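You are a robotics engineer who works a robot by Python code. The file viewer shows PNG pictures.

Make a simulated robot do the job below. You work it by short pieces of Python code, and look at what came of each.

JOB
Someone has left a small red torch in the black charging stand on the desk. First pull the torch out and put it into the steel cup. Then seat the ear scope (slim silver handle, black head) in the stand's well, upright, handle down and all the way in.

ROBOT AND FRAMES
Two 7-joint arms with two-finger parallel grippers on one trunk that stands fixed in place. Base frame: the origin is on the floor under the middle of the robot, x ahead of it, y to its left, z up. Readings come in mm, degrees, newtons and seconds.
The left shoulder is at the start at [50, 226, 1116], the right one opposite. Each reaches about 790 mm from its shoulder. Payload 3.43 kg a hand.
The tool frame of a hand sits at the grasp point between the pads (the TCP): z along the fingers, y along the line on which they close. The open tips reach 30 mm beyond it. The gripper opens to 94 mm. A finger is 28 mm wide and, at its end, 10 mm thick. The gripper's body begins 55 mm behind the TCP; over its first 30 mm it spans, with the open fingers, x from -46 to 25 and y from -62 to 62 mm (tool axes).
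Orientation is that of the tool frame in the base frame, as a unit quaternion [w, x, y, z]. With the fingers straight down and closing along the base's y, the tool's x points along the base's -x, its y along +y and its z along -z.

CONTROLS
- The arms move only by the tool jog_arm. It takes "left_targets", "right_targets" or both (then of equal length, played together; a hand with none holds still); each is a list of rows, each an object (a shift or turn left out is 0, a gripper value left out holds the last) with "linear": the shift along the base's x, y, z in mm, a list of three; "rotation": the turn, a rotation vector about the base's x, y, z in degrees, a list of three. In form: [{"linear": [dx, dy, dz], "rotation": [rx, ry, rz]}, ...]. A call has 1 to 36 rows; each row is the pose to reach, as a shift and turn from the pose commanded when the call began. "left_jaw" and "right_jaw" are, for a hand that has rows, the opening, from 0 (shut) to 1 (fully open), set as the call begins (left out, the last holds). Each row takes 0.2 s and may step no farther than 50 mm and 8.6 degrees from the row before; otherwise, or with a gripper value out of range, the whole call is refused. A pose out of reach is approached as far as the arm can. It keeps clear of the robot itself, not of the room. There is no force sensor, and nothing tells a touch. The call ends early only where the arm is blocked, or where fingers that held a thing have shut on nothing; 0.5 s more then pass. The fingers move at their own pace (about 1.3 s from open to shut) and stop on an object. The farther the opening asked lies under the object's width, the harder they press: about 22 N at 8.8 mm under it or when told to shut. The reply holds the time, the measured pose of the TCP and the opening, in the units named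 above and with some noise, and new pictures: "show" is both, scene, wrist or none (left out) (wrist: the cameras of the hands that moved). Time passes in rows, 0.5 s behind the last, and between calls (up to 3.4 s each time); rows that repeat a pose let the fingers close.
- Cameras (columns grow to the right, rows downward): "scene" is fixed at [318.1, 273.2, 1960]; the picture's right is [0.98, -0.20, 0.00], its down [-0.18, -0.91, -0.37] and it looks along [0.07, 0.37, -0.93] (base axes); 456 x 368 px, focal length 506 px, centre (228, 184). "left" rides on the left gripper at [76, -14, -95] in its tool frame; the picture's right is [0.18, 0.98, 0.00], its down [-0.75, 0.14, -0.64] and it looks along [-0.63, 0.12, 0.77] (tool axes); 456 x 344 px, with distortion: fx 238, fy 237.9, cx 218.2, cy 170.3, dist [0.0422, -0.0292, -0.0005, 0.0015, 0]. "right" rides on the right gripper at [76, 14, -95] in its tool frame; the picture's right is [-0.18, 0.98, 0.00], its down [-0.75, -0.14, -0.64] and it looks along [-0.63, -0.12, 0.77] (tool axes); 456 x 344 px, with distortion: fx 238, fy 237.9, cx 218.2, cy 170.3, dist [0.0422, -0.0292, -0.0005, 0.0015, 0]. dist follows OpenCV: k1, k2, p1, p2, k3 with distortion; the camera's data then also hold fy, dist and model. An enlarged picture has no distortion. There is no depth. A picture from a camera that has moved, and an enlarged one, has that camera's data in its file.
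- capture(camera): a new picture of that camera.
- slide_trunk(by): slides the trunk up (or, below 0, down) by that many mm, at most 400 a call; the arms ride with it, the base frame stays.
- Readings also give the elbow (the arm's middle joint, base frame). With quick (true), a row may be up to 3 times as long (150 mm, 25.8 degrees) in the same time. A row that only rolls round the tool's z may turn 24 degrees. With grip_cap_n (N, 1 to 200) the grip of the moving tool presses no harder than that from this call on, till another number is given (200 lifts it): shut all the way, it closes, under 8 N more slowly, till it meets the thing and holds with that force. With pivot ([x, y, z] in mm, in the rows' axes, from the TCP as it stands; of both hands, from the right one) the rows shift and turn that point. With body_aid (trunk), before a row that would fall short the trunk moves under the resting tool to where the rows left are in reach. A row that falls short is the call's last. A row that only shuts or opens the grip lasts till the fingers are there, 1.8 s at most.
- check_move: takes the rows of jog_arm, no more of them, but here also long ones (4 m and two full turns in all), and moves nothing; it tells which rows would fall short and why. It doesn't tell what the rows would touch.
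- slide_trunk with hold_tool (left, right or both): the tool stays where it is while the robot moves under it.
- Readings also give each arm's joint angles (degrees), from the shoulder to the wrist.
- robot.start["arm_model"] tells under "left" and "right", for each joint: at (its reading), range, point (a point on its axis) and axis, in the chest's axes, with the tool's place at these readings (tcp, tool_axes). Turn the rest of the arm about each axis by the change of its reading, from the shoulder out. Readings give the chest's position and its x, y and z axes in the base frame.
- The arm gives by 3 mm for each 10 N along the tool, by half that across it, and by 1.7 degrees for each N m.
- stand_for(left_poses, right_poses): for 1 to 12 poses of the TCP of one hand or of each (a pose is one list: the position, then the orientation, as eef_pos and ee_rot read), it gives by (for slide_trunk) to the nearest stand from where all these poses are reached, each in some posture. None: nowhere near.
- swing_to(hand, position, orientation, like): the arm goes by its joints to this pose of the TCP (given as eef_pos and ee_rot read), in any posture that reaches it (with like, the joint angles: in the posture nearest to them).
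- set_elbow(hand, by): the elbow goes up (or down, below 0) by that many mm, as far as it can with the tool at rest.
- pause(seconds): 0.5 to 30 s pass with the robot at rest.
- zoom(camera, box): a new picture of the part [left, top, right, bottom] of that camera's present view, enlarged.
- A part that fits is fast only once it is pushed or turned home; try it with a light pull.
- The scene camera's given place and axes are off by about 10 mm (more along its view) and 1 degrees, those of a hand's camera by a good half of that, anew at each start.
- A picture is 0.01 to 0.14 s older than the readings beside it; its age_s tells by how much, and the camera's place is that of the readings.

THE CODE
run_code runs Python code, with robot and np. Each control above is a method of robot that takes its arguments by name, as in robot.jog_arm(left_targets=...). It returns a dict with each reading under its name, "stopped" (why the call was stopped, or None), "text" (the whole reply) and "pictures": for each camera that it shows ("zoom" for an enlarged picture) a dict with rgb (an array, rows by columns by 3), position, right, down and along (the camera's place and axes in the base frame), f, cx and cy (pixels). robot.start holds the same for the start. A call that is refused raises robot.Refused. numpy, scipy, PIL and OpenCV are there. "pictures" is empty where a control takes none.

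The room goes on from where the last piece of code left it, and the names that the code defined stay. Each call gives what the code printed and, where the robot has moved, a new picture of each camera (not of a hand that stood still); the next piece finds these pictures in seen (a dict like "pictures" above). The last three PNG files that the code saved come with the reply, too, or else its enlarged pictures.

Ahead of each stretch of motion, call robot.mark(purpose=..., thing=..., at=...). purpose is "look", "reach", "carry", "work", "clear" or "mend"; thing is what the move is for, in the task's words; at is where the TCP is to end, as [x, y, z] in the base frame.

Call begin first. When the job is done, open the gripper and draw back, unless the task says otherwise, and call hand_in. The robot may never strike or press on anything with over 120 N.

Request:
begin()

```text
The code runs in /workdir/runs/start0.
time_s: 0.0
left_eef_pos: [218.7, 269.2, 1286.2]
left_ee_rot: [0.0, 0.0, 1.0, 0.0]
left_width: 94.2
left_joint angles: [11.5, 134.1, 40.0, 103.7, -27.0, 115.2, -138.0]
left_elbow: [23.2, 434.8, 1332.6]
right_eef_pos: [343.7, 41.9, 1285.3]
right_ee_rot: [0.0, -0.001, 1.0, 0.0]
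right_width: 93.8
right_joint angles: [136.7, -0.4, -83.0, 60.6, -48.8, 115.2, -106.4]
right_elbow: [257.7, -201.9, 1337.7]
trunk travel left (down, up): [-143.0, 123.0]
chest position: [-0.3, -0.0, 1116.5]
chest axes: [[1.0, 0.0004, 0.0], [-0.0004, 1.0, 0.0], [0.0, 0.0, 1.0]]
at 0 s; pictures: scene, right, left
```

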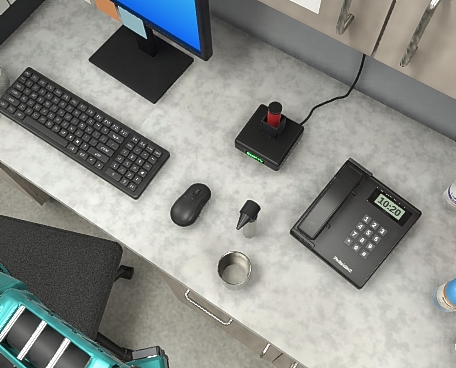

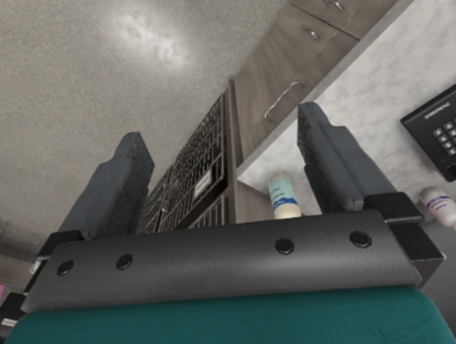

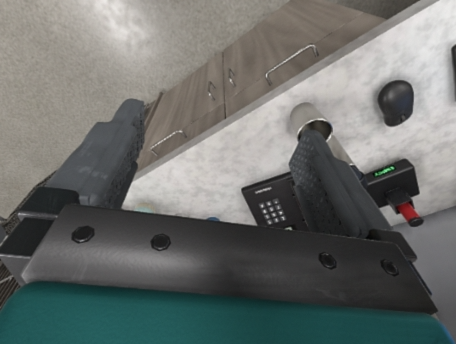

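```python
print(robot.start.keys())
for k,v in robot.start['pictures'].items():
    print(k,{a:b for a,b in v.items() if a!='rgb'})
print(robot.start['arm_model'])
from PIL import Image
def Z(cam,box,name):
    r=robot.zoom(camera=cam,box=box)
    p=r['pictures']['zoom']
    Image.fromarray(np.asarray(p['rgb']).astype('uint8')).save(name+'.png')
    print(name,np.asarray(p['rgb']).shape,{a:b for a,b in p.items() if a!='rgb'})
    return p
s1=Z('scene',[225,90,315,180],'s1')
s2=Z('scene',[200,190,300,290],'s2')
l1=Z('left',[280,80,440,240],'l1')
```

```text
dict_keys(['stopped', 'text', 'time_s', 'left_eef_pos', 'left_ee_rot', 'left_width', 'left_joint angles', 'left_elbow', 'right_eef_pos', 'right_ee_rot', 'right_width', 'right_joint angles', 'right_elbow', 'trunk travel left (down, up)', 'chest position', 'chest axes', 'pictures', 'arm_model'])
scene {'position': array([ 318.1,  273.2, 1960. ]), 'right': array([ 0.9801, -0.1985,  0.    ]), 'down': array([-0.1842, -0.9095, -0.3727]), 'along': array([ 0.074 ,  0.3653, -0.9279]), 'f': 505.5, 'cx': 228.0, 'cy': 184.0, 'age_s': 0.111}
right {'position': array([ 268.1,   57. , 1381.5]), 'right': array([1.833e-01, 9.831e-01, 2.000e-04]), 'down': array([ 0.7543, -0.1408,  0.6412]), 'along': array([ 0.6304, -0.1174, -0.7674]), 'f': 238.0, 'cx': 218.2, 'cy': 170.3, 'fy': 237.9, 'dist': array([ 0.0422, -0.0292, -0.0005,  0.0015,  0.    ]), 'model': 'radial', 'age_s': 0.086}
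left {'position': array([ 144.5,  253.5, 1380.7]), 'right': array([-1.855e-01,  9.827e-01, -6.000e-04]), 'down': array([0.7534, 0.1427, 0.6419]), 'along': array([ 0.6308,  0.1186, -0.7668]), 'f': 238.0, 'cx': 218.2, 'cy': 170.3, 'fy': 237.9, 'dist': array([ 0.0422, -0.0292, -0.0005,  0.0015,  0.    ]), 'model': 'radial', 'age_s': 0.095}
{'left': {'at': [11.53, 134.14, 39.96, 103.74, -26.98, 115.16, -138.03], 'range': [[-66.0, 170.0], [-23.0, 147.0], [-147.0, 147.0], [2.0, 144.0], [-164.0, 164.0], [-115.0, 115.0], [-172.0, 172.0]], 'point': [[50.0, 161.2, 0.0], [50.0, 225.6, 0.0], [37.3, 291.0, 62.2], [20.9, 434.7, 219.4], [84.6, 389.6, 275.6], [219.2, 268.6, 360.6], [219.2, 268.6, 305.6]], 'axis': [[0.0, -1.0, 0.0], [0.9798, 0.0, 0.1998], [0.1392, -0.7176, -0.6824], [0.7392, 0.5338, -0.4106], [-0.6731, 0.605, -0.4253], [0.6685, 0.7437, 0.0], [-0.0001, 0.0001, 1.0]], 'slides': [False, False, False, False, False, False, False], 'tcp': [219.2, 268.6, 170.6], 'tool_axes': [[-1.0, -0.0004, -0.0001], [-0.0004, 1.0, -0.0001], [0.0001, -0.0001, -1.0]]}, 'right': {'at': [136.74, -0.41, -83.03, 60.62, -48.78, 115.16, -106.38], 'range': [[-66.0, 170.0], [-23.0, 147.0], [-147.0, 147.0], [2.0, 144.0], [-164.0, 164.0], [-115.0, 115.0], [-172.0, 172.0]], 'point': [[50.0, -161.2, 0.0], [50.0, -225.6, 0.0], [112.5, -225.0, 66.4], [256.3, -203.6, 222.8], [293.2, -131.5, 274.7], [344.1, 42.1, 359.7], [344.1, 42.1, 304.7]], 'axis': [[0.0, -1.0, 0.0], [0.7282, 0.0, -0.6854], [0.6853, 0.0072, 0.7282], [-0.7222, -0.1214, 0.6809], [0.2549, 0.8685, 0.4252], [-0.9595, 0.2816, 0.0002], [-0.0002, 0.0001, -1.0]], 'slides': [False, False, False, False, False, False, False], 'tcp': [344.1, 42.1, 169.7], 'tool_axes': [[-1.0, -0.0004, 0.0002], [-0.0004, 1.0, 0.0001], [-0.0002, 0.0001, -1.0]]}}
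s1 (368, 456, 3) {'position': array([ 318.1,  273.2, 1960. ]), 'right': array([ 0.9801, -0.1985,  0.    ]), 'down': array([-0.1842, -0.9095, -0.3727]), 'along': array([ 0.074 ,  0.3653, -0.9279]), 'f': 2067.1, 'cx': 56.3, 'cy': 384.4, 'age_s': 0.111}
s2 (368, 456, 3) {'position': array([ 318.1,  273.2, 1960. ]), 'right': array([ 0.9801, -0.1985,  0.    ]), 'down': array([-0.1842, -0.9095, -0.3727]), 'along': array([ 0.074 ,  0.3653, -0.9279]), 'f': 1860.4, 'cx': 147.0, 'cy': -22.1, 'age_s': 0.111}
l1 (347, 456, 3) {'position': array([ 144.5,  253.5, 1380.7]), 'right': array([-1.855e-01,  9.827e-01, -6.000e-04]), 'down': array([0.7534, 0.1427, 0.6419]), 'along': array([ 0.6308,  0.1186, -0.7668]), 'f': 519.8, 'cx': -68.3, 'cy': 195.4, 'age_s': 0.095}
at 0 s; pictures: s1.png, s2.png, l1.png
```

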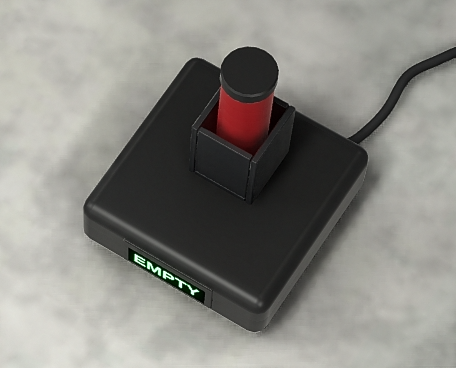

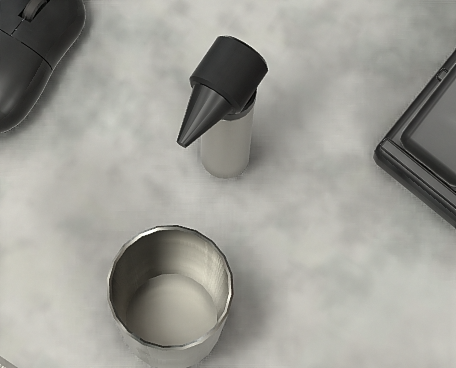

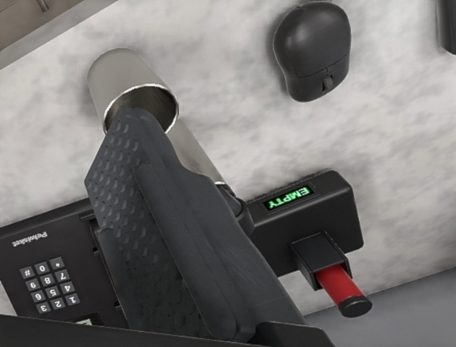

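```python
l2=Z('left',[355,150,435,230],'l2')
l3=Z('left',[280,90,360,170],'l3')
s3=Z('scene',[220,192,280,242],'s3')
```

```text
l2 (347, 456, 3) {'position': array([ 144.5,  253.5, 1380.7]), 'right': array([-1.855e-01,  9.827e-01, -6.000e-04]), 'down': array([0.7534, 0.1427, 0.6419]), 'along': array([ 0.6308,  0.1186, -0.7668]), 'f': 1044.7, 'cx': -535.1, 'cy': 87.8, 'age_s': 0.095}
l3 (347, 456, 3) {'position': array([ 144.5,  253.5, 1380.7]), 'right': array([-1.855e-01,  9.827e-01, -6.000e-04]), 'down': array([0.7534, 0.1427, 0.6419]), 'along': array([ 0.6308,  0.1186, -0.7668]), 'f': 1039.2, 'cx': -211.2, 'cy': 347.8, 'age_s': 0.095}
s3 (368, 456, 3) {'position': array([ 318.1,  273.2, 1960. ]), 'right': array([ 0.9801, -0.1985,  0.    ]), 'down': array([-0.1842, -0.9095, -0.3727]), 'along': array([ 0.074 ,  0.3653, -0.9279]), 'f': 3720.7, 'cx': 66.1, 'cy': -58.9, 'age_s': 0.111}
at 0 s; pictures: l2.png, l3.png, s3.png
```

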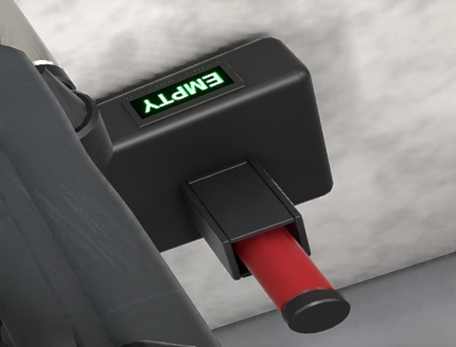

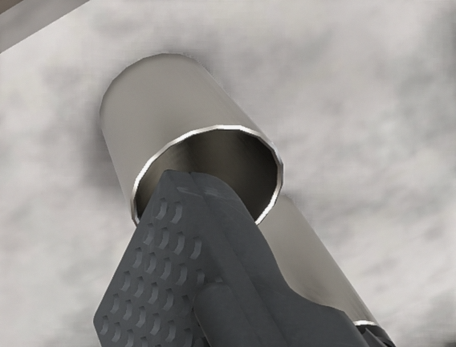

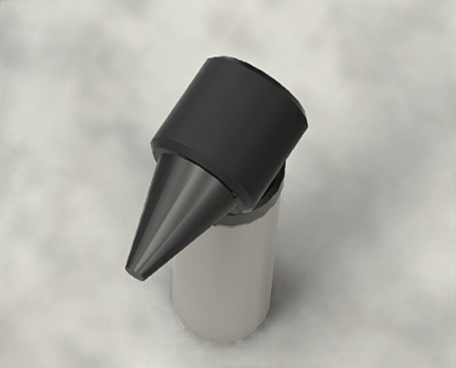

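```python
np.set_printoptions(precision=1,suppress=True)
def ray(p,u,v):
    d=np.array(p['along'])+np.array(p['right'])*(u-p['cx'])/p['f']+np.array(p['down'])*(v-p['cy'])/p.get('fy',p['f'])
    return np.array(p['position'],float),d/np.linalg.norm(d)
def tri(*obs):
    A=np.zeros((3,3));b=np.zeros(3);R=[]
    for p,u,v in obs:
        o,d=ray(p,u,v);M=np.eye(3)-np.outer(d,d);A+=M;b+=M@o;R.append((o,M))
    x=np.linalg.solve(A,b)
    return x,[round(float(np.linalg.norm(M@(x-o))),1) for o,M in R]
def atz(p,u,v,z):
    o,d=ray(p,u,v);return o+d*(z-o[2])/d[2]
def proj(p,X):
    d=np.array(X,float)-p['position'];z=d@p['along']
    return np.array([p['cx']+p['f']*(d@p['right'])/z,p['cy']+p.get('fy',p['f'])*(d@p['down'])/z])
print('torch top',tri((s1,249,69),(l2,319,316)))
print('well FL top',tri((s1,192,128),(l2,302,217)))
print('well FR top',tri((s1,251,161),(l2,225,243)))
print('well BR top',tri((s1,294,108),(l2,236,279)))
print('well FL bot',tri((s1,192,171),(l2,253,157)))
print('well FR bot',tri((s1,250,204),(l2,184,183)))
print('EMPTY',tri((s1,166,276),(l2,182,92)))
print('base FL top',tri((s1,87,207),(l2,306,72)))
print('cup rim',tri((s2,170,287),(l3,208,185)))
print('mouse wheel',tri((s2,29,10),(l1,328,83)))
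```

```text
torch top (array([ 523.8,  804.7, 1014.5]), [6.0, 6.0])
well FL top (array([494.2, 801.7, 967.8]), [7.2, 7.2])
well FR top (array([522.6, 775.5, 966.4]), [5.8, 5.8])
well BR top (array([552.9, 804.5, 964.7]), [6.9, 6.9])
well FL bot (array([496.3, 802.8, 916.7]), [8.8, 8.8])
well FR bot (array([524.4, 776.2, 916. ]), [8.4, 8.4])
EMPTY (array([471.3, 750.9, 895.1]), [8.1, 8.1])
base FL top (array([433.6, 793.8, 912.4]), [8.5, 8.5])
cup rim (array([370.8, 497.3, 940.3]), [7.4, 7.4])
mouse wheel (array([321.5, 686.7, 905.6]), [7.8, 7.8])
at 0 s; pictures: none, as the robot has not moved
```

```python
import cv2
def mosaic(cam,box,scale,name=None):
    """undistorted enlarged picture built from several zooms (pinhole)"""
    l,t,r,b=box
    w=456/scale*0.9;h=344/scale*0.9
    nx=max(1,int(np.ceil((r-l)/w)));ny=max(1,int(np.ceil((b-t)/h)))
    ps=[]
    for i in range(nx):
        for j in range(ny):
            cx=l+(i+.5)*(r-l)/nx;cy=t+(j+.5)*(b-t)/ny
            H=368 if cam=='scene' else 344
            ww=456/scale;hh=H/scale
            x0=min(max(cx-ww/2,0),456-ww);y0=min(max(cy-hh/2,0),H-hh)
            ps.append(robot.zoom(camera=cam,box=[int(round(x0)),int(round(y0)),int(round(x0+ww)),int(round(y0+hh))])['pictures']['zoom'])
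    f0,cx0,cy0=(505.5,228,184) if cam=='scene' else (238,218.2,170.3)
    P={k:ps[0][k] for k in ('position','right','down','along')}
    for k in P: P[k]=np.mean([p[k] for p in ps],0)
    P['f']=f0*scale;P['cx']=(cx0-l)*scale;P['cy']=(cy0-t)*scale
    W=int((r-l)*scale);Hh=int((b-t)*scale)
    acc=np.zeros((Hh,W,3));ws=np.zeros((Hh,W,1))
    for p in ps:
        s=P['f']/p['f']
        M=np.array([[s,0,P['cx']-s*p['cx']],[0,s,P['cy']-s*p['cy']]])
        im=np.asarray(p['rgb']).astype('float32')
        m=np.zeros(im.shape[:2],'float32');m[2:-2,2:-2]=1
        mm=cv2.warpAffine(m,M,(W,Hh))[...,None]
        acc+=cv2.warpAffine(im,M,(W,Hh),flags=cv2.INTER_CUBIC,borderMode=cv2.BORDER_REPLICATE)*mm;ws+=mm
    P['rgb']=np.clip(acc/np.maximum(ws,1e-6),0,255).astype('uint8')
    if name: Image.fromarray(P['rgb']).save(name+'.png')
    return P
S0=mosaic('scene',[0,0,456,368],3,'S0')
L0=mosaic('left',[0,0,456,344],3,'L0')
R0=mosaic('right',[0,0,456,344],3,'R0')
```

```text
at 0 s; pictures: S0.png, L0.png, R0.png
```

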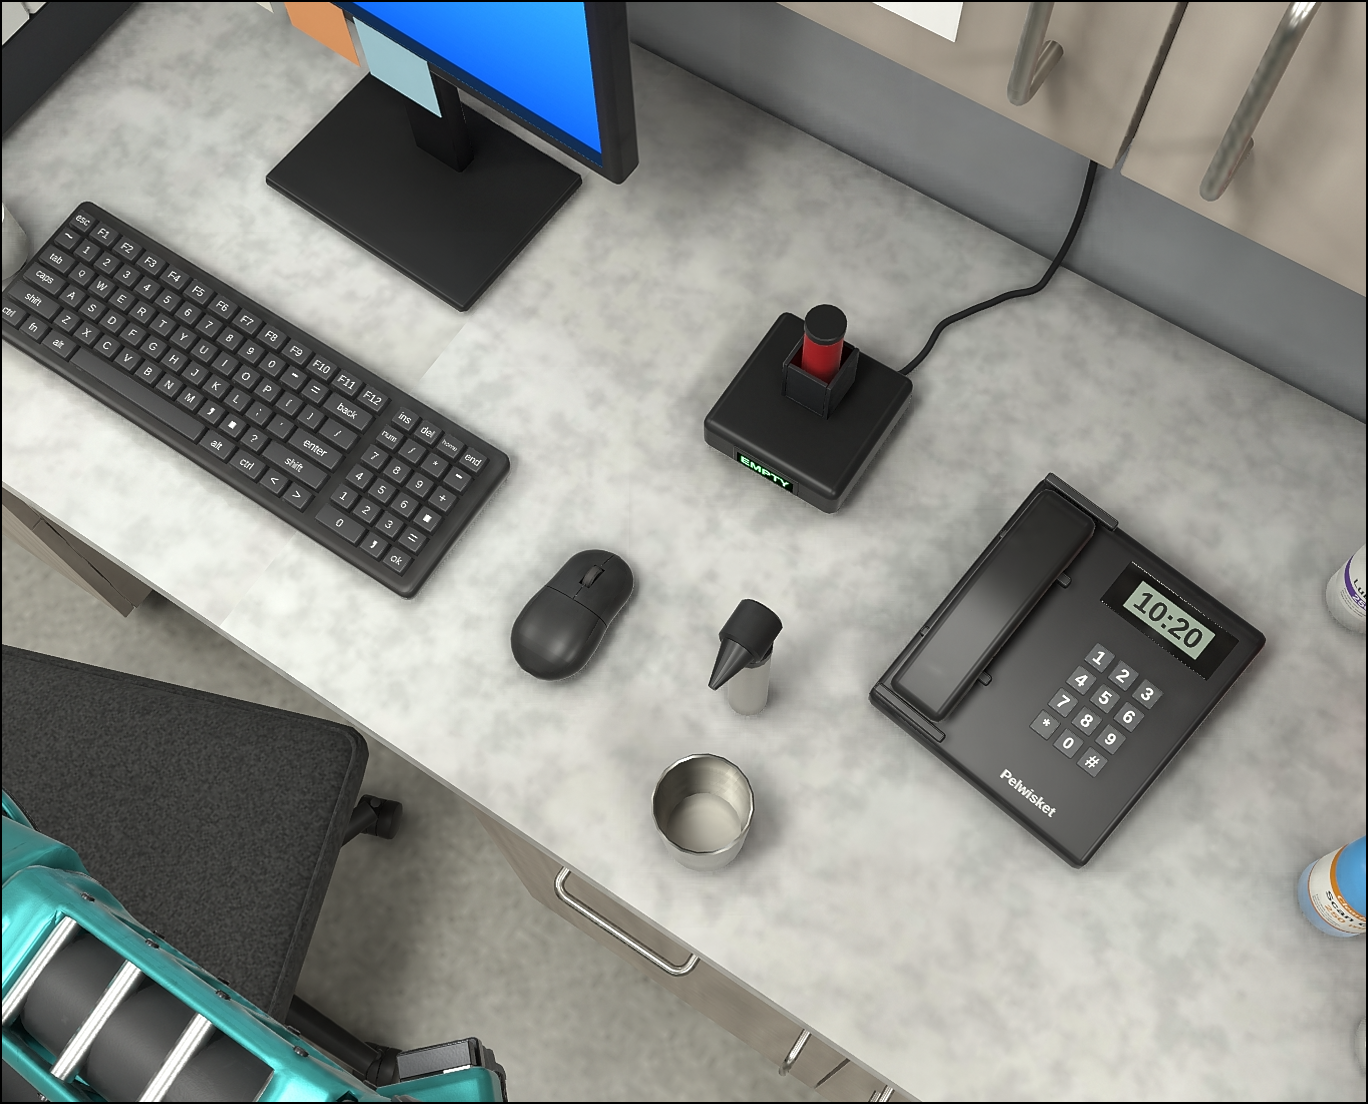

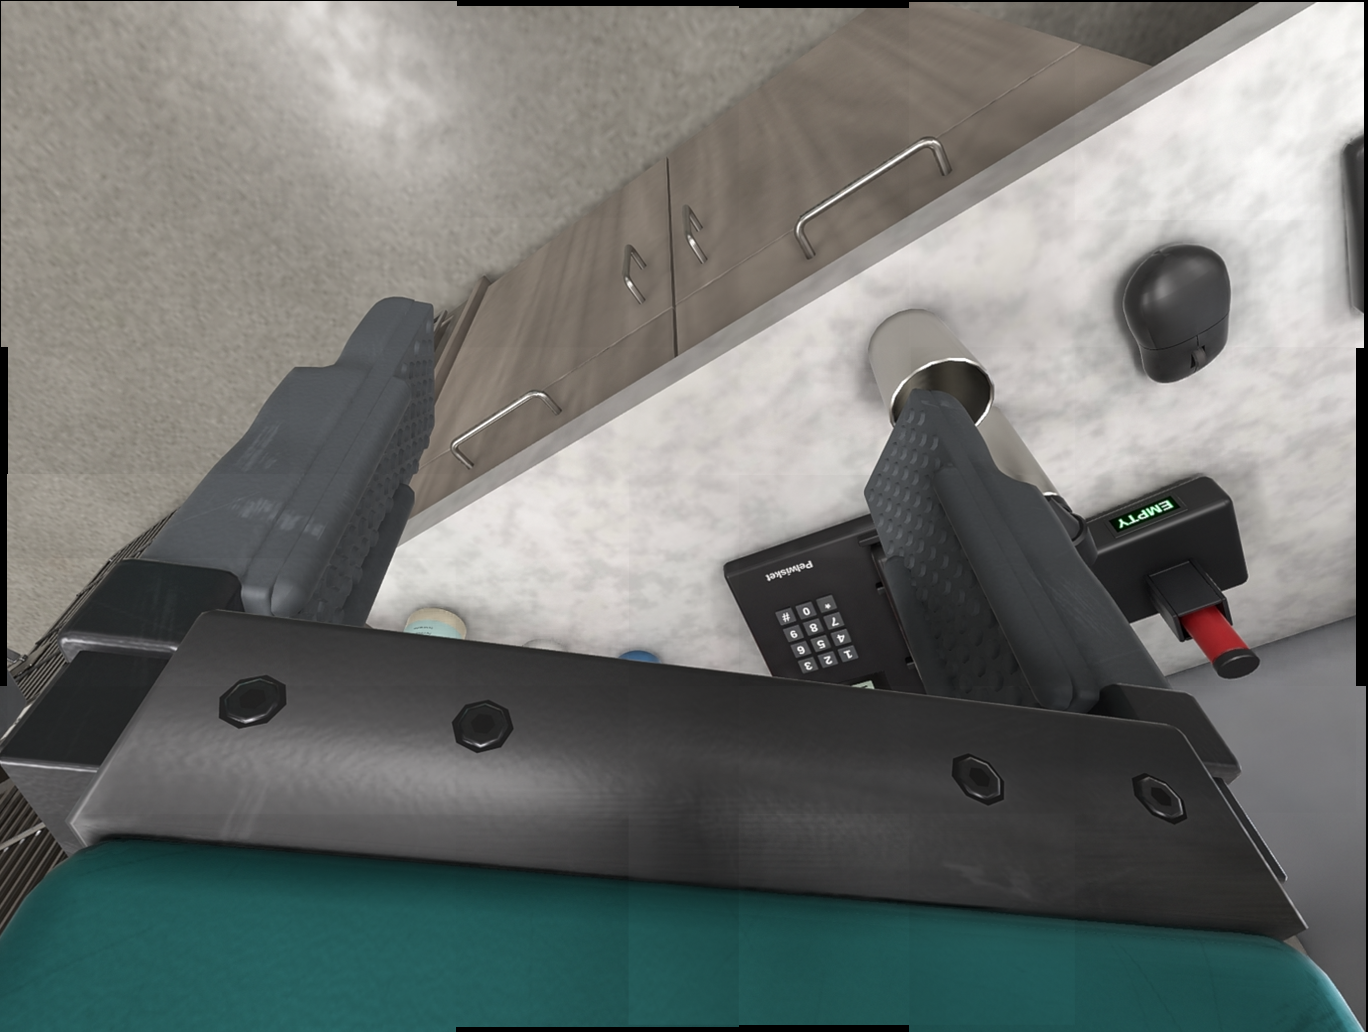

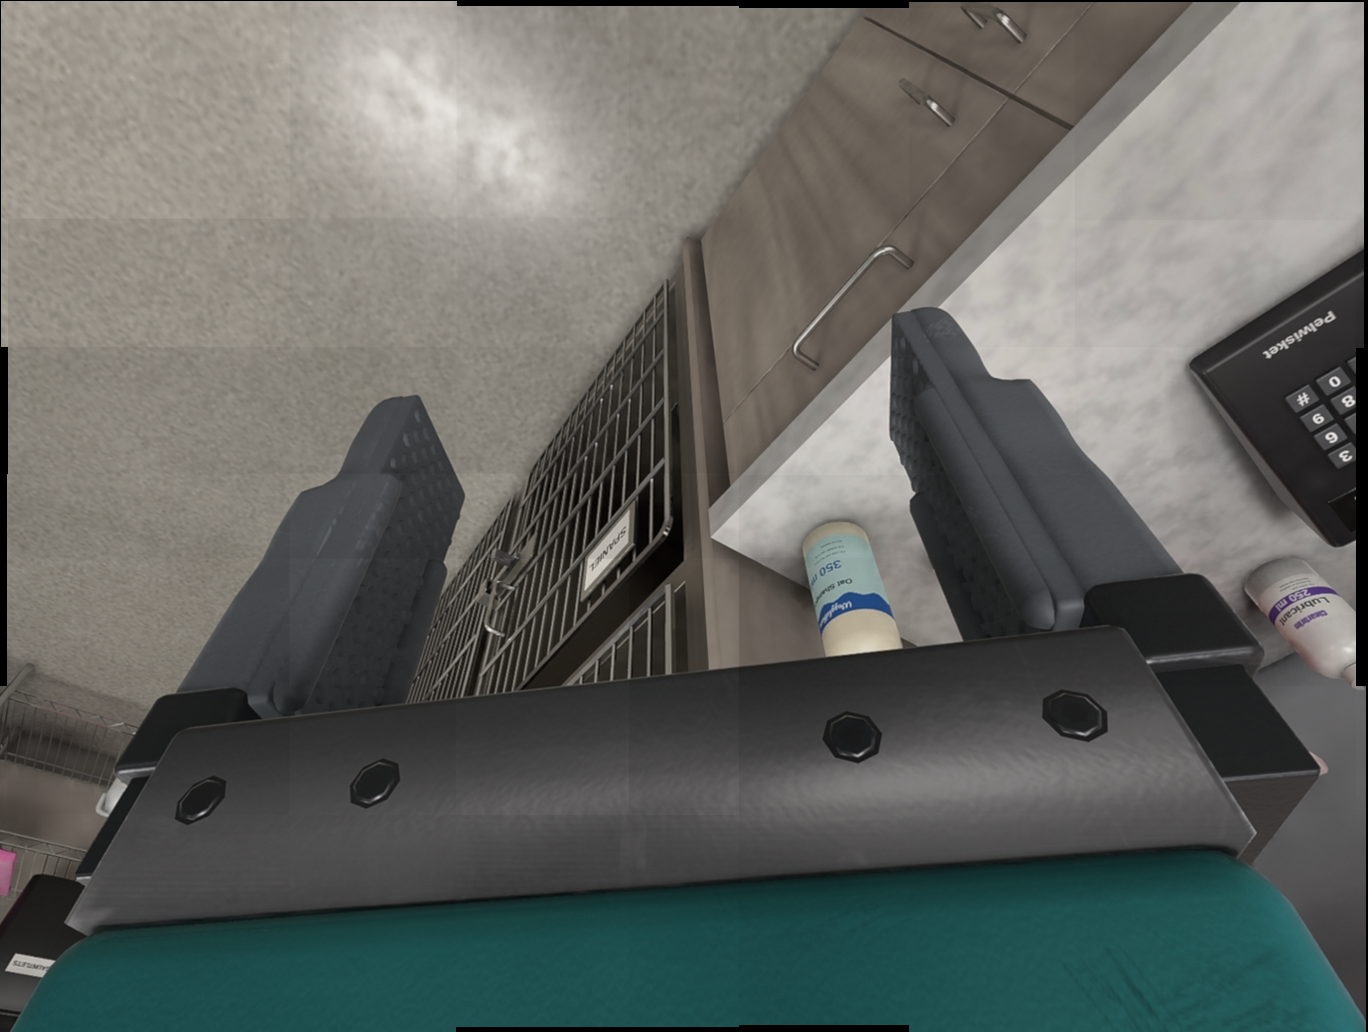

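```python
from scipy.spatial.transform import Rotation as Ro, Slerp
from scipy.optimize import least_squares
def q2R(q): return Ro.from_quat([q[1],q[2],q[3],q[0]]).as_matrix()
def R2q(R):
    q=Ro.from_matrix(R).as_quat();return [float(q[3]),float(q[0]),float(q[1]),float(q[2])]
def camR(p):
    R=np.array([p['right'],p['down'],p['along']]).T
    U,_,V=np.linalg.svd(R);return U@V
def corr(p,d):
    R=camR(p);R2=R@Ro.from_rotvec(np.radians(d[3:])).as_matrix()
    q=dict(p);q['position']=np.array(p['position'])+R@d[:3];q['right'],q['down'],q['along']=R2.T
    return q
for p in (s1,s2,s3,S0): p['cam']=0
for p in (l1,l2,l3,L0): p['cam']=1
R0['cam']=2
PTS={
'k#':[(S0,1092,762),(L0,786,617),(R0,1303,399)],
'k0':[(S0,1068,743),(L0,806,611),(R0,1336,381)],
'k*':[(S0,1045,724),(L0,827,605)],
'k3':[(S0,1148,694),(L0,808,665),(R0,1345,456)],
'k1':[(S0,1099,657),(L0,849,653)],
'k9':[(S0,1110,739),(L0,794,634),(R0,1318,419)],
'torch':[(s1,249,69),(l2,319,316)],
'wFL':[(s1,192,128),(l2,302,217)],
'wFR':[(s1,251,161),(l2,225,243)],
'wBR':[(s1,294,108),(l2,236,279)],
'wFLb':[(s1,192,171),(l2,253,157)],
'wFRb':[(s1,250,204),(l2,184,183)],
'EMPTY':[(s1,166,276),(l2,182,92)],
'cup':[(s2,170,287),(l3,208,185)],
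'wheel':[(S0,592,576),(L0,1199,357)],
}
LINES={'front':[(S0,0,478),(S0,920,1100),(L0,397,546),(L0,1318,2),(R0,712,537),(R0,1240,2)],
'back':[(S0,632,42),(S0,1366,421),(L0,1168,677),(L0,1356,615)],
'gap':[(L0,667,158),(L0,676,355),(R0,865,18),(R0,1072,127),(S0,817,1086),(S0,849,1060)]}
def BA(extra=None,verbose=True):
    names=list(PTS)
    x0=np.concatenate([np.zeros(18),[47,865,520,1150,450,350]]+[tri(*PTS[n])[0] for n in names])
    def res(x):
        D=x[:18].reshape(3,6);az,zd,df,db,gx,gy=x[18:24];P=dict(zip(names,x[24:].reshape(-1,3)))
        r=list(D[0]/np.array([7,7,12,.7,.7,.7]))+list(D[1]/np.array([3.5,3.5,5,.4,.4,.4]))+list(D[2]/np.array([3.5,3.5,5,.4,.4,.4]))
        cache={}
        def C(p):
            if id(p) not in cache: cache[id(p)]=corr(p,D[p['cam']])
            return cache[id(p)]
        sig=[0.001,0.002,0.002]
        for n in names:
            for p,u,v in PTS[n]:
                r+=list((proj(C(p),P[n])-[u,v])/p['f']/sig[p['cam']])
        nn=np.array([np.cos(np.radians(az)),np.sin(np.radians(az)),0]);t=np.array([-nn[1],nn[0],0])
        L={'front':(nn*df+[0,0,zd],t),'back':(nn*db+[0,0,zd],t),'gap':(np.array([gx,gy,0]),np.array([0,0,1.]))}
        for n in LINES:
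            for p,u,v in LINES[n]:
                o,d=ray(C(p),u,v);m=np.cross(L[n][0]-o,L[n][1]);m/=np.linalg.norm(m)
                r.append(m@d/sig[p['cam']]/1.5)
        r+=list((P['wFL']-P['wFLb'])[:2]/.7)+list((P['wFR']-P['wFRb'])[:2]/.7)+[(P['wFL']-P['wFR'])[2]/.7,(P['wBR']-P['wFR'])[2]/.7]
        if extra: r+=list(extra(D,P,C))
        return np.array(r)
    s=least_squares(res,x0,loss='soft_l1',x_scale='jac')
    x=s.x;sd=np.sqrt(np.diag(np.linalg.inv(s.jac.T@s.jac)))
    P=dict(zip(names,x[24:].reshape(-1,3)))
    if verbose:
        with np.printoptions(precision=2):
            print('cost',s.cost,len(s.fun),len(x));print(x[:18].reshape(3,6));print(sd[:18].reshape(3,6));print(x[18:24])
        for n,e in zip(names,sd[24:].reshape(-1,3)): print(n,P[n],e)
    return x[:18].reshape(3,6),P,x[18:24]
D,P,G=BA()
c=lambda p:corr(p,D[p['cam']])
zd=G[1]
print('scope base',atz(c(s3),220,300,zd),'cup base',atz(c(s2),172,318,zd+3))
print('scope w',np.linalg.norm(atz(c(s3),171,290,zd)-atz(c(s3),271,300,zd)))
print('cup d',np.linalg.norm(atz(c(s2),107,287,P['cup'][2])-atz(c(s2),233,287,P['cup'][2])))
print('torch d',np.linalg.norm(atz(c(s1),220,69,P['torch'][2])-atz(c(s1),278,69,P['torch'][2])))
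print('collar',tri((c(s3),235,225),(c(l3),355,322)))
for z in (950,1000,1050): print('monitor corner',atz(c(S0),620,183,z))
for z in (1300,1400,1500): print('cab',atz(c(S0),1115,168,z),atz(c(S0),1210,195,z+30))
```

```text
cost 5.716988416004454 108 69
[[ 1.81  1.97 -0.17  0.2  -1.14  0.51]
 [ 0.81  0.18 -1.08 -0.09  0.1  -0.18]
 [-0.21 -0.2   0.6  -0.11 -0.16  0.02]]
[[5.89 5.75 8.87 0.33 0.37 0.34]
 [3.16 3.15 4.17 0.3  0.27 0.3 ]
 [3.21 3.16 4.35 0.27 0.36 0.3 ]]
[  45.02  883.75  526.16 1151.94  440.59  330.02]
k# [626.6 474.2 924.6] [ 9.   6.7 10.7]
k0 [613.6 490.2 926. ] [ 8.8  6.9 10.7]
k* [602.3 506.6 925.5] [ 8.7  7.2 11. ]
k3 [673.7 509.5 940.7] [ 9.9  7.3 10.6]
k1 [649.1 542.5 939.9] [ 9.5  7.9 10.8]
k9 [641.9 485.9 930.9] [ 9.3  6.9 10.7]
torch [ 508.6  798.5 1024.9] [ 7.3 11.8  9. ]
wFL [479.3 795.9 979. ] [ 7.  11.9  9.8]
wFR [506.6 768.7 978.9] [ 7.4 11.4  9.8]
wBR [535.3 796.1 978.8] [ 7.9 12.   9.8]
wFLb [479.5 795.8 930.9] [ 7.1 11.9 10.7]
wFRb [506.7 768.7 931.2] [ 7.4 11.5 10.7]
EMPTY [454.8 743.7 911.2] [ 6.8 11.2 11.3]
cup [354.8 492.  963.8] [5.  6.3 9.8]
wheel [311.4 686.  915.1] [ 5.   9.9 11. ]
scope base [405.5 579.9 883.7] cup base [355.1 490.9 886.7]
scope w 30.131516717597812
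cup d 68.16823944827533
torch d 30.040628585438565
collar (array([401.3, 573.5, 992. ]), [6.2, 6.2])
monitor corner [392.9 998.8 950. ]
monitor corner [ 389.3  962.8 1000. ]
monitor corner [ 385.6  926.7 1050. ]
cab [ 620.6  700.4 1300. ] [ 647.3  655.6 1330. ]
cab [ 574.9  635.3 1400. ] [ 595.2  594.5 1430. ]
cab [ 529.3  570.1 1500. ] [ 543.1  533.4 1530. ]
at 0 s; pictures: none, as the robot has not moved
```

```python
AM=robot.start['arm_model']['left']
def FK(q,chest=np.array([0,0,1116.5])):
    R=np.eye(3);t=np.zeros(3);pts=[]
    for i in range(7):
        a=np.array(AM['axis'][i]);a=a/np.linalg.norm(a);p=np.array(AM['point'][i])
        pts.append(R@p+t+chest)
        Ri=Ro.from_rotvec(a*np.radians(q[i]-AM['at'][i])).as_matrix()
        t=t+R@(p-Ri@p);R=R@Ri
    return R@np.array(AM['tcp'])+t+chest,R@np.array(AM['tool_axes']).T,np.array(pts)
def toolR(az,pitch,top=True):
    a,p=np.radians([az,pitch])
    z=np.array([np.cos(a)*np.cos(p),np.sin(a)*np.cos(p),-np.sin(p)])
    x=np.array([np.cos(a)*np.sin(p),np.sin(a)*np.sin(p),np.cos(p)])*(1 if top else -1)
    return np.array([x,np.cross(z,x),z]).T
cmdP=np.array([219.0,268.8,1286.8]);cmdR=q2R(robot.start['left_ee_rot'])
def rows_from(poses,P0=None,R0_=None):
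    P0=cmdP if P0 is None else P0;R0_=cmdR if R0_ is None else R0_
    return [{'linear':[float(a) for a in (p-P0)],'rotation':[float(a) for a in np.degrees(Ro.from_matrix(R@R0_.T).as_rotvec())]} for p,R in poses]
def line(P0,Ra,P1,Rb,n):
    sl=Slerp([0,1],Ro.from_matrix([Ra,Rb]))
    return [(P0+(P1-P0)*s,sl(s).as_matrix()) for s in np.linspace(0,1,n+1)[1:]]
T=np.array([508.6,798.5,1004])
for top in (True,False):
  for az,pt in ((45,35),(40,35)):
    R=toolR(az,pt,top);g=T-10*R[:,2];pre=g-70*R[:,2]+[0,0,40]
    ps=line(cmdP,cmdR,pre,R,22)+line(pre,R,g,R,4)+line(g,R,g+[0,0,100],R,3)
    r=robot.check_move(left_targets=rows_from(ps))
    print(top,az,pt,r['text'])
    print(robot.stand_for(left_poses=[list(map(float,g))+R2q(R),list(map(float,g+[0,0,100]))+R2q(R)])['text'])
print(r.keys())
```

```text
True 45 35 left hand would fall short: row 4, 5, 6, 7, 8, 9, 10, 11, 12, 13, 14, 15, 16, 17, 18, 19, 20, 21, 22, 23, 24, 25, 26, 27, 28, 29 (row 4: joint 6, 7 at its end (1 is at the shoulder); short by 14.0 mm and 4.0 degrees; another posture of the arm reaches the last pose; with body_aid the robot looks for a place from which the rows are in reach)
by: None
True 40 35 left hand would fall short: row 4, 5, 6, 7, 8, 9, 10, 11, 12, 13, 14, 15, 16, 17, 18, 19, 20, 21, 22, 23, 24, 25, 26, 27, 28, 29 (row 4: joint 6, 7 at its end (1 is at the shoulder); short by 16.0 mm and 4.0 degrees; another posture of the arm reaches the last pose; with body_aid the robot looks for a place from which the rows are in reach)
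by: None
False 45 35 every row is in reach
by: None
False 40 35 left hand would fall short: row 29 (row 29: joint 7 at its end (1 is at the shoulder); short by 23.0 mm and 0.0 degrees; another posture of the arm reaches the last pose; with body_aid the robot looks for a place from which the rows are in reach)
by: None
dict_keys(['stopped', 'text', 'left hand would fall short', 'pictures'])
at 0 s; pictures: scene
```

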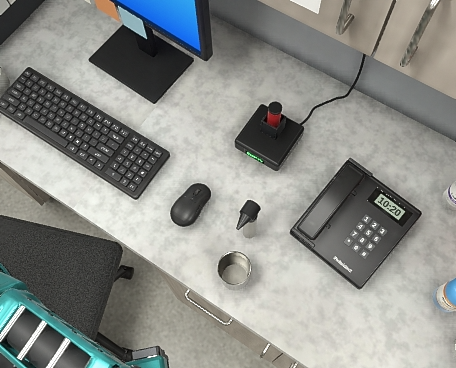

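```python
lo,hi=np.array(AM['range']).T
def IK(P,R,q0,chest=np.array([0,0,1116.5]),w=0.02,elb=None):
    def res(q):
        p,Rr,pts=FK(q,chest)
        r=[p-P,np.degrees(Ro.from_matrix(Rr@R.T).as_rotvec())*3,(q-q0)*w]
        if elb is not None: r.append([(pts[3][2]-elb)*0.1])
        return np.concatenate(r)
    s=least_squares(res,np.clip(q0,lo+.01,hi-.01),bounds=(lo,hi))
    return s.x,np.linalg.norm(s.fun[:6])
rng=np.random.default_rng(0)
qs=np.array(robot.start['left_joint angles'])
def allIK(P,R,n=30,chest=np.array([0,0,1116.5])):
    out=[]
    for i in range(n):
        q,e=IK(P,R,rng.uniform(lo,hi),chest,w=0.002)
        if e<0.5: out.append(q)
    out.sort(key=lambda q:np.abs(q-qs).sum())
    return out
for top in (True,False):
    R=toolR(45,35,top);g=T-10*R[:,2]
    print('top',top)
    for q in allIK(g,R,40)[:22]:
        print(q,'elbow',FK(q)[2][3],round(np.abs(q-qs).sum()))
```

```text
top True
[ -62.4  109.8   40.1   42.8   93.2  -28.2 -154.9] elbow [ 159.   507.1 1156.2] 440
[ -60.9  110.5   36.5   42.8   95.5  -27.3 -155.1] elbow [ 160.3  506.1 1159.5] 443
[ -58.2  112.    29.2   42.8  100.8  -25.5 -155.7] elbow [ 163.5  503.7 1166.4] 450
[-60.7 110.6  35.9  42.8 -84.1  27.2  24.9] elbow [ 160.5  505.9 1160. ] 469
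[-61.4 110.2  37.7  42.8 -85.3  27.6  25. ] elbow [ 159.9  506.5 1158.3] 469
[  54.4   62.7  -10.4   42.8   36.3  -51.8 -172. ] elbow [ 177.2  494.  1049.4] 490
[  54.4   62.7  -10.4   42.8   36.3  -51.8 -172. ] elbow [ 177.2  494.  1049.4] 490
[  62.9   70.1  -39.4   42.8   52.2  -46.  -164.1] elbow [ 159.8  506.9 1077.5] 522
[  67.    71.5  -48.5   42.8   56.1  -44.3 -162.4] elbow [ 157.   509.  1085.4] 535
[  68.5   71.9  -51.5   42.8   57.4  -43.8 -161.9] elbow [ 156.3  509.5 1088. ] 539
[  55.3   52.3   16.2   42.8 -164.    56.6   -3.9] elbow [ 210.1  469.4 1029.2] 540
[  54.3   55.     9.8   42.8 -158.6   55.7   -0.6] elbow [ 200.6  476.5 1032.5] 541
[  54.1   55.8    7.9   42.8 -157.1   55.4    0.3] elbow [ 198.   478.5 1033.7] 542
[  54.1   62.1   -8.5   42.8 -144.9   52.2    7.3] elbow [ 178.9  492.7 1047.6] 550
[  54.3   62.6  -10.    42.8 -143.9   51.9    7.8] elbow [ 177.6  493.7 1049. ] 551
[ 76.7  34.5  66.6  42.8 148.1  53.2 -33.4] elbow [ 285.4  412.8 1068.9] 594
[ 79.3  33.6  71.3  42.8 143.5  51.8 -35.9] elbow [ 289.5  409.7 1078. ] 597
[ 90.4  32.1  90.   42.8 125.   44.8 -45. ] elbow [ 296.7  404.  1118.1] 607
[108.6  36.4 121.4  42.8  89.9  29.4 -53. ] elbow [ 275.6  419.6 1181.2] 625
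[108.9  36.6 122.1  42.8  89.   29.1 -53. ] elbow [ 274.8  420.2 1182.3] 625
[111.2  37.8 126.4  42.8  83.   26.8 -52.6] elbow [ 268.9  424.5 1188.6] 627
[ 65.5  40.5  45.3  42.8 -11.  -57.2 159.2] elbow [ 257.7  433.7 1037.3] 699
top False
[  63.1   70.2  -40.    42.8 -127.5   45.9 -163.9] elbow [ 159.6  507.1 1078.1] 452
[  74.7   73.1  -63.1   42.8 -118.2   41.8 -160.2] elbow [ 154.1  511.1 1097.3] 475
[ 65.3  40.6  44.8  42.7 -10.6 -57.2 -20.6] elbow [ 257.   434.2 1036.9] 519
[ 75.1  35.1  63.9  42.7 -29.2 -53.9 -31.8] elbow [ 282.6  414.9 1063.9] 525
[  97.9   73.9 -102.7   42.8 -104.1   35.5 -156.3] elbow [ 152.5  512.1 1126.3] 525
[ 59.5  46.1  30.8  42.7   2.8 -57.7 -12.1] elbow [ 233.9  451.6 1028.1] 535
[ 59.3  46.3  30.4  42.7   3.2 -57.7 -11.9] elbow [ 233.2  452.1 1027.9] 536
[ 59.3  46.4  30.2  42.7   3.4 -57.7 -11.8] elbow [ 232.8  452.4 1027.9] 536
[ 103.    73.5 -111.3   42.8 -100.7   34.  -155.7] elbow [ 153.2  511.6 1132.7] 537
[ 107.    72.9 -118.7   42.8  -97.7   32.7 -155.3] elbow [ 154.1  510.9 1138.3] 547
[ 56.6  50.   21.5  42.7  11.3 -57.2  -6.8] elbow [ 218.5  463.1 1027.7] 550
[ 55.3  52.5  15.8  42.7  16.3 -56.5  -3.7] elbow [ 209.5  469.9 1029.3] 560
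[ 86.8  32.3  83.9  42.7 -48.9 -47.3 -42.3] elbow [ 296.   404.6 1104.7] 562
[ 53.7  57.9   2.6  42.7  27.1 -54.4   2.7] elbow [ 191.2  483.6 1037.6] 581
[ 120.5   68.8 -147.    42.7  -82.1   26.5 -155.3] elbow [ 161.8  505.  1162.8] 583
[ 120.5   68.8 -147.    42.7  -82.1   26.5 -155.3] elbow [ 161.8  505.  1162.8] 583
[-55.8 113.9  21.4  42.8 107.6 -23.3  23. ] elbow [ 167.9  500.3 1174.1] 601
[-55.1 114.8  18.4  42.8 110.6 -22.4  22.2] elbow [ 169.9  498.8 1177.1] 604
[-54.1 126.6 -13.7  42.7  -9.4  14.4 172. ] elbow [ 205.1  472.3 1204.7] 616
[-52.9 120.6   1.   42.8 135.3 -17.3  12.4] elbow [ 185.8  486.9 1194.1] 623
[108.9  36.6 122.2  42.8 -91.1 -29.  -52.9] elbow [ 274.7  420.2 1182.4] 631
[-53.1 123.2  -5.4  42.8 148.8 -15.7   5.1] elbow [ 193.5  481.  1199.4] 632
at 0 s; pictures: none, as the robot has not moved
```

```python
def pathA(P1,az,pitch,n):
    out=[]
    for s in np.linspace(0,1,n+1)[1:]:
        ax=np.array([np.sin(np.radians(az)),-np.cos(np.radians(az)),0])
        R=Ro.from_rotvec(ax*np.radians(90-pitch)*s).as_matrix()@Ro.from_euler('z',(180+az)*s,degrees=True).as_matrix()@cmdR
        out.append((cmdP+(np.array(P1)-cmdP)*s,R))
    return out
PA=np.array([365,490,1205.])
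A=pathA(PA,40,35,12)
print(np.degrees(Ro.from_matrix(A[-1][1]@toolR(40,35).T).magnitude()))
Rt=toolR(45,35);g=T-10*Rt[:,2]
Rc=toolR(10,35);gc=np.array([355,491,1010.])-10*Rc[:,2]
Rs=toolR(-20,35);gs=np.array([404,578,970.])-10*Rs[:,2]
up=lambda h:np.array([0,0,h*1.])
seq=A+[(g-60*Rt[:,2]+up(20),Rt),(g,Rt),(g+up(90),Rt),(gc+up(130),Rc),(gc,Rc),(gc-70*Rc[:,2],Rc),(gs-90*Rs[:,2],Rs),(gs,Rs),(gs+up(120),Rs),(g+up(90),Rt),(g,Rt)]
print(robot.check_move(left_targets=rows_from(seq))['text'])
q=qs.copy()
for p,R in seq:
    q,e=IK(p,R,q);print(p,q,round(e,1),FK(q)[2][3],FK(q)[2][5])
```

```text
8.195440652093965e-15
left hand would fall short: row 10, 11, 12, 13, 14, 15, 16, 17, 18, 19, 22 (row 10: joint 6, 7 at its end (1 is at the shoulder); short by 13.0 mm and 169.0 degrees; another posture of the arm reaches the last pose; with body_aid the robot looks for a place from which the rows are in reach)
[ 231.2  287.2 1280. ] [  15.3  135.1   33.8  105.2  -32.   112.4 -125.5] 0.0 [   7.1  432.1 1336.1] [ 219.6  277.5 1469.4]
[ 243.3  305.7 1273.2] [  18.9  136.5   27.6  106.8  -36.6  108.6 -112.6] 0.0 [  -6.6  427.9 1336.9] [ 220.2  286.2 1460.7]
[ 255.5  324.1 1266.3] [ 22.1 138.3  21.4 108.5 -40.8 103.8 -99. ] 0.0 [ -19.9  422.2 1338.2] [ 220.9  295.1 1450.9]
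[ 267.7  342.5 1259.5] [ 24.8 140.4  15.4 110.3 -44.5  98.2 -84.8] 0.0 [ -32.2  415.1 1340.2] [ 221.9  304.1 1439.9]
[ 279.8  361.  1252.7] [ 27.  142.8   9.7 112.2 -47.9  91.7 -69.8] 0.0 [ -43.1  406.8 1342.8] [ 223.2  313.4 1427.7]
[ 292.   379.4 1245.9] [ 28.5 145.3   4.1 114.1 -51.   84.5 -54. ] 0.0 [ -52.1  397.3 1346.3] [ 224.8  323.  1414.4]
[ 304.2  397.8 1239.1] [ 29.3 147.   -0.5 115.9 -54.8  77.6 -36.9] 0.0 [ -57.3  391.2 1348.3] [ 226.9  333.  1400.1]
[ 316.3  416.3 1232.3] [ 29.7 147.   -4.  117.7 -60.1  71.7 -17.9] 0.0 [ -58.7  392.3 1346.9] [ 229.4  343.4 1384.7]
[ 328.5  434.7 1225.5] [ 29.8 147.   -7.7 119.3 -65.9  65.6   1.9] 0.0 [ -58.7  393.3 1346.2] [ 232.5  354.2 1368.3]
[ 340.7  453.1 1218.6] [ 29.4 147.  -11.4 120.7 -72.4  59.4  22.7] 0.0 [ -57.   394.4 1346.2] [ 236.3  365.5 1351. ]
[ 352.8  471.6 1211.8] [ 28.5 147.  -15.1 121.8 -79.8  53.1  44.7] 0.0 [ -53.2  395.5 1347.2] [ 240.7  377.5 1332.9]
[ 365.  490. 1205.] [ 27.4 145.8 -18.4 122.4 -89.4  48.2  68.6] 0.0 [ -47.   401.5 1345.3] [ 245.8  390.  1314. ]
[ 468.1  758.  1064.2] [-18.4 115.4  -9.2  65.  -88.8  26.8  41.3] 0.0 [ 108.8  501.5 1231.1] [ 358.   647.9 1173.1]
[ 502.8  792.7 1009.7] [-54.6 115.4  16.2  42.8 -67.   21.8  21.6] 0.0 [ 171.5  497.6 1179.4] [ 392.7  682.6 1118.7]
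[ 502.8  792.7 1099.7] [-45.5 118.   18.5  37.7 -65.7  33.8  13.7] 0.0 [ 169.   490.9 1206.9] [ 392.7  682.7 1208.7]
[ 346.9  489.6 1145.7] [ 38.4 145.6 -42.9 125.4 -55.8  20.6   6.2] 0.0 [ -89.4  408.4 1316.1] [ 193.7  462.6 1254.7]
[ 346.9  489.6 1015.7] [ 14.9 142.9 -55.7 132.6 -48.6 -15.5  -7.1] 0.0 [   1.1  421.8 1344.1] [ 193.7  462.6 1124.7]
[ 290.5  479.6 1055.9] [ 48.5 147.  -65.7 138.8 -86.2  10.   21.1] 0.1 [-127.9  406.3 1284.9] [ 137.2  452.7 1164.9]
[ 327.   606.  1027.4] [   0.9  133.4  -65.3   89.3 -135.8  -58.5   60.3] 0.0 [  55.4  458.8 1312.2] [ 180.7  659.2 1136.3]
[396.3 580.8 975.7] [  -8.3  125.5  -49.7   88.6 -135.   -46.2   59.8] 0.0 [  86.5  481.8 1276.9] [ 250.   634.  1084.7]
[ 396.3  580.8 1095.7] [  -5.   140.2  -52.1   86.4 -136.2  -56.7   73.7] 0.0 [  81.6  432.2 1337.9] [ 250.   634.  1204.7]
[ 502.8  792.7 1099.7] [ -56.8  141.5  -53.1   37.8 -124.4  -31.4  145.9] 0.0 [ 247.1  427.4 1231.1] [ 392.7  682.6 1208.7]
[ 502.8  792.7 1009.7] [ -62.2  137.4  -39.7   42.8 -120.3  -20.   133.1] 0.0 [ 247.5  440.5 1203.1] [ 392.8  682.7 1118.7]
at 0 s; pictures: scene
```

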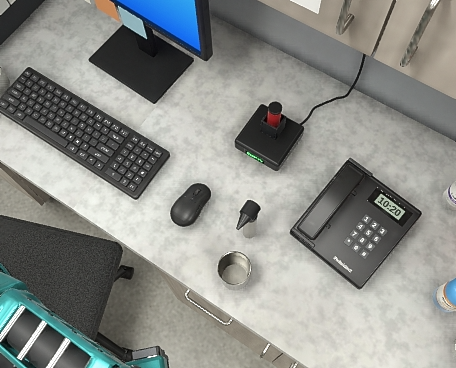

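```python
def rows_from(poses,P0=None,R0_=None):
    P0=cmdP if P0 is None else P0;R0_=cmdR if R0_ is None else R0_
    out=[];prev=np.zeros(3)
    for p,R in poses:
        v=np.degrees(Ro.from_matrix(R@R0_.T).as_rotvec());n=np.linalg.norm(v)
        if n>1e-6:
            v2=v*(n-360)/n
            if np.linalg.norm(v2-prev)<np.linalg.norm(v-prev): v=v2
        prev=v
        out.append({'linear':[float(a) for a in (p-P0)],'rotation':[float(a) for a in v]})
    return out
print(robot.check_move(left_targets=rows_from(seq))['text'])
for r in rows_from(seq): print(np.array(r['rotation']))
```

```text
every row is in reach
[ 2.4 -4.  18.3]
[ 3.4 -8.7 36.6]
[  3.1 -14.   54.7]
[  1.1 -19.6  72.7]
[ -2.6 -25.4  90.3]
[ -8.3 -31.  107.6]
[-16.3 -36.2 124.3]
[-26.7 -40.5 140.3]
[-39.8 -43.4 155.2]
[-55.9 -44.2 168.6]
[-75.3 -42.  180. ]
[-98.  -35.7 188.4]
[-99.6 -41.3 191.4]
[-99.6 -41.3 191.4]
[-99.6 -41.3 191.4]
[-87.1  -7.6 167.4]
[-87.1  -7.6 167.4]
[-87.1  -7.6 167.4]
[-74.7  13.2 143.5]
[-74.7  13.2 143.5]
[-74.7  13.2 143.5]
[-99.6 -41.3 191.4]
[-99.6 -41.3 191.4]
at 0 s; pictures: scene
```

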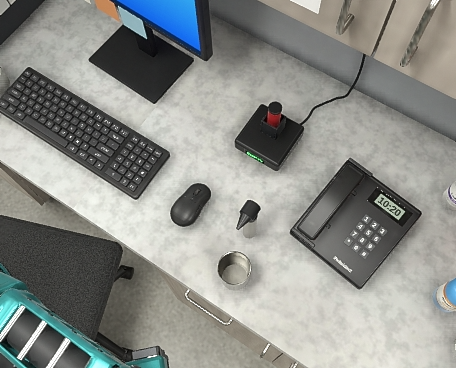

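```python
last=None
def go(poses,**kw):
    global cmdP,cmdR,last
    r=robot.jog_arm(left_targets=rows_from(poses),**kw)
    last=r
    print(r['text'])
    if r['stopped'] is None:
        cmdP,cmdR=np.array(poses[-1][0],float),poses[-1][1]
    print('err',np.array(r['left_eef_pos'])-poses[-1][0],np.degrees(Ro.from_matrix(q2R(r['left_ee_rot'])@poses[-1][1].T).as_rotvec()))
    return r
A=pathA(PA,40,35,30)
print(robot.check_move(left_targets=rows_from(A))['text'])
robot.mark(purpose='reach',thing='small red torch',at=[float(a) for a in g])
r=go(A)
L1=mosaic('left',[0,0,456,260],3,'L1');L1['cam']=1
```

```text
every row is in reach
time_s: 6.6
left_eef_pos: [363.9, 489.0, 1204.4]
left_ee_rot: [-0.158, 0.833, 0.303, 0.435]
left_width: 94.2
left_joint angles: [34.4, 127.7, -12.2, 122.6, -98.7, 67.4, 67.1]
left_elbow: [-37.3, 468.8, 1278.6]
right_eef_pos: [343.7, 41.7, 1285.3]
right_ee_rot: [0.0, -0.001, 1.0, 0.0]
right_width: 93.8
right_joint angles: [136.7, -0.4, -83.0, 60.7, -48.8, 115.1, -106.4]
right_elbow: [258.6, -205.6, 1337.8]
left joints allow a turn about the tool's z of: [240.0, -110.0]
trunk travel left (down, up): [-143.0, 123.0]
chest position: [-0.3, -0.1, 1116.9]
chest axes: [[1.0, 0.0, 0.0], [0.0, 1.0, 0.0001], [0.0, -0.0001, 1.0]]
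err [-1.1 -1.  -0.6] [ 0.1 -0.1 -0. ]
at 7 s; pictures: scene, left, L1.png
```

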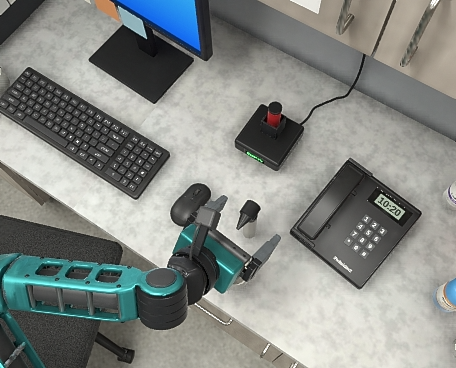

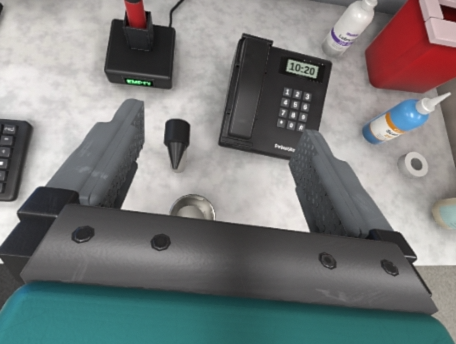

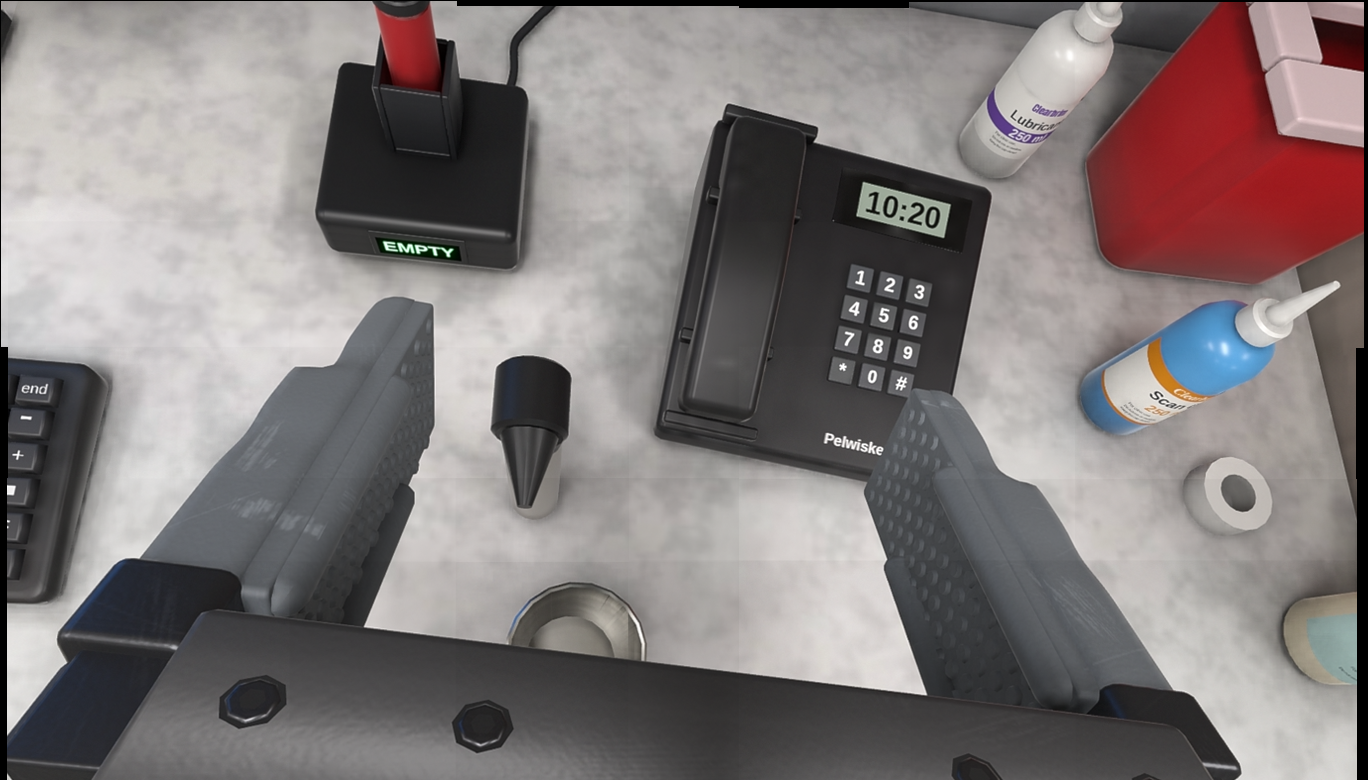

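```python
r1=last
a1=mosaic('left',[100,0,190,95],8,'a1');a1['cam']=1
a2=mosaic('left',[140,110,230,225],8,'a2');a2['cam']=1
S1=mosaic('scene',[130,180,300,335],6,'S1');S1['cam']=0
```

```text
at 7 s; pictures: a1.png, a2.png, S1.png
```

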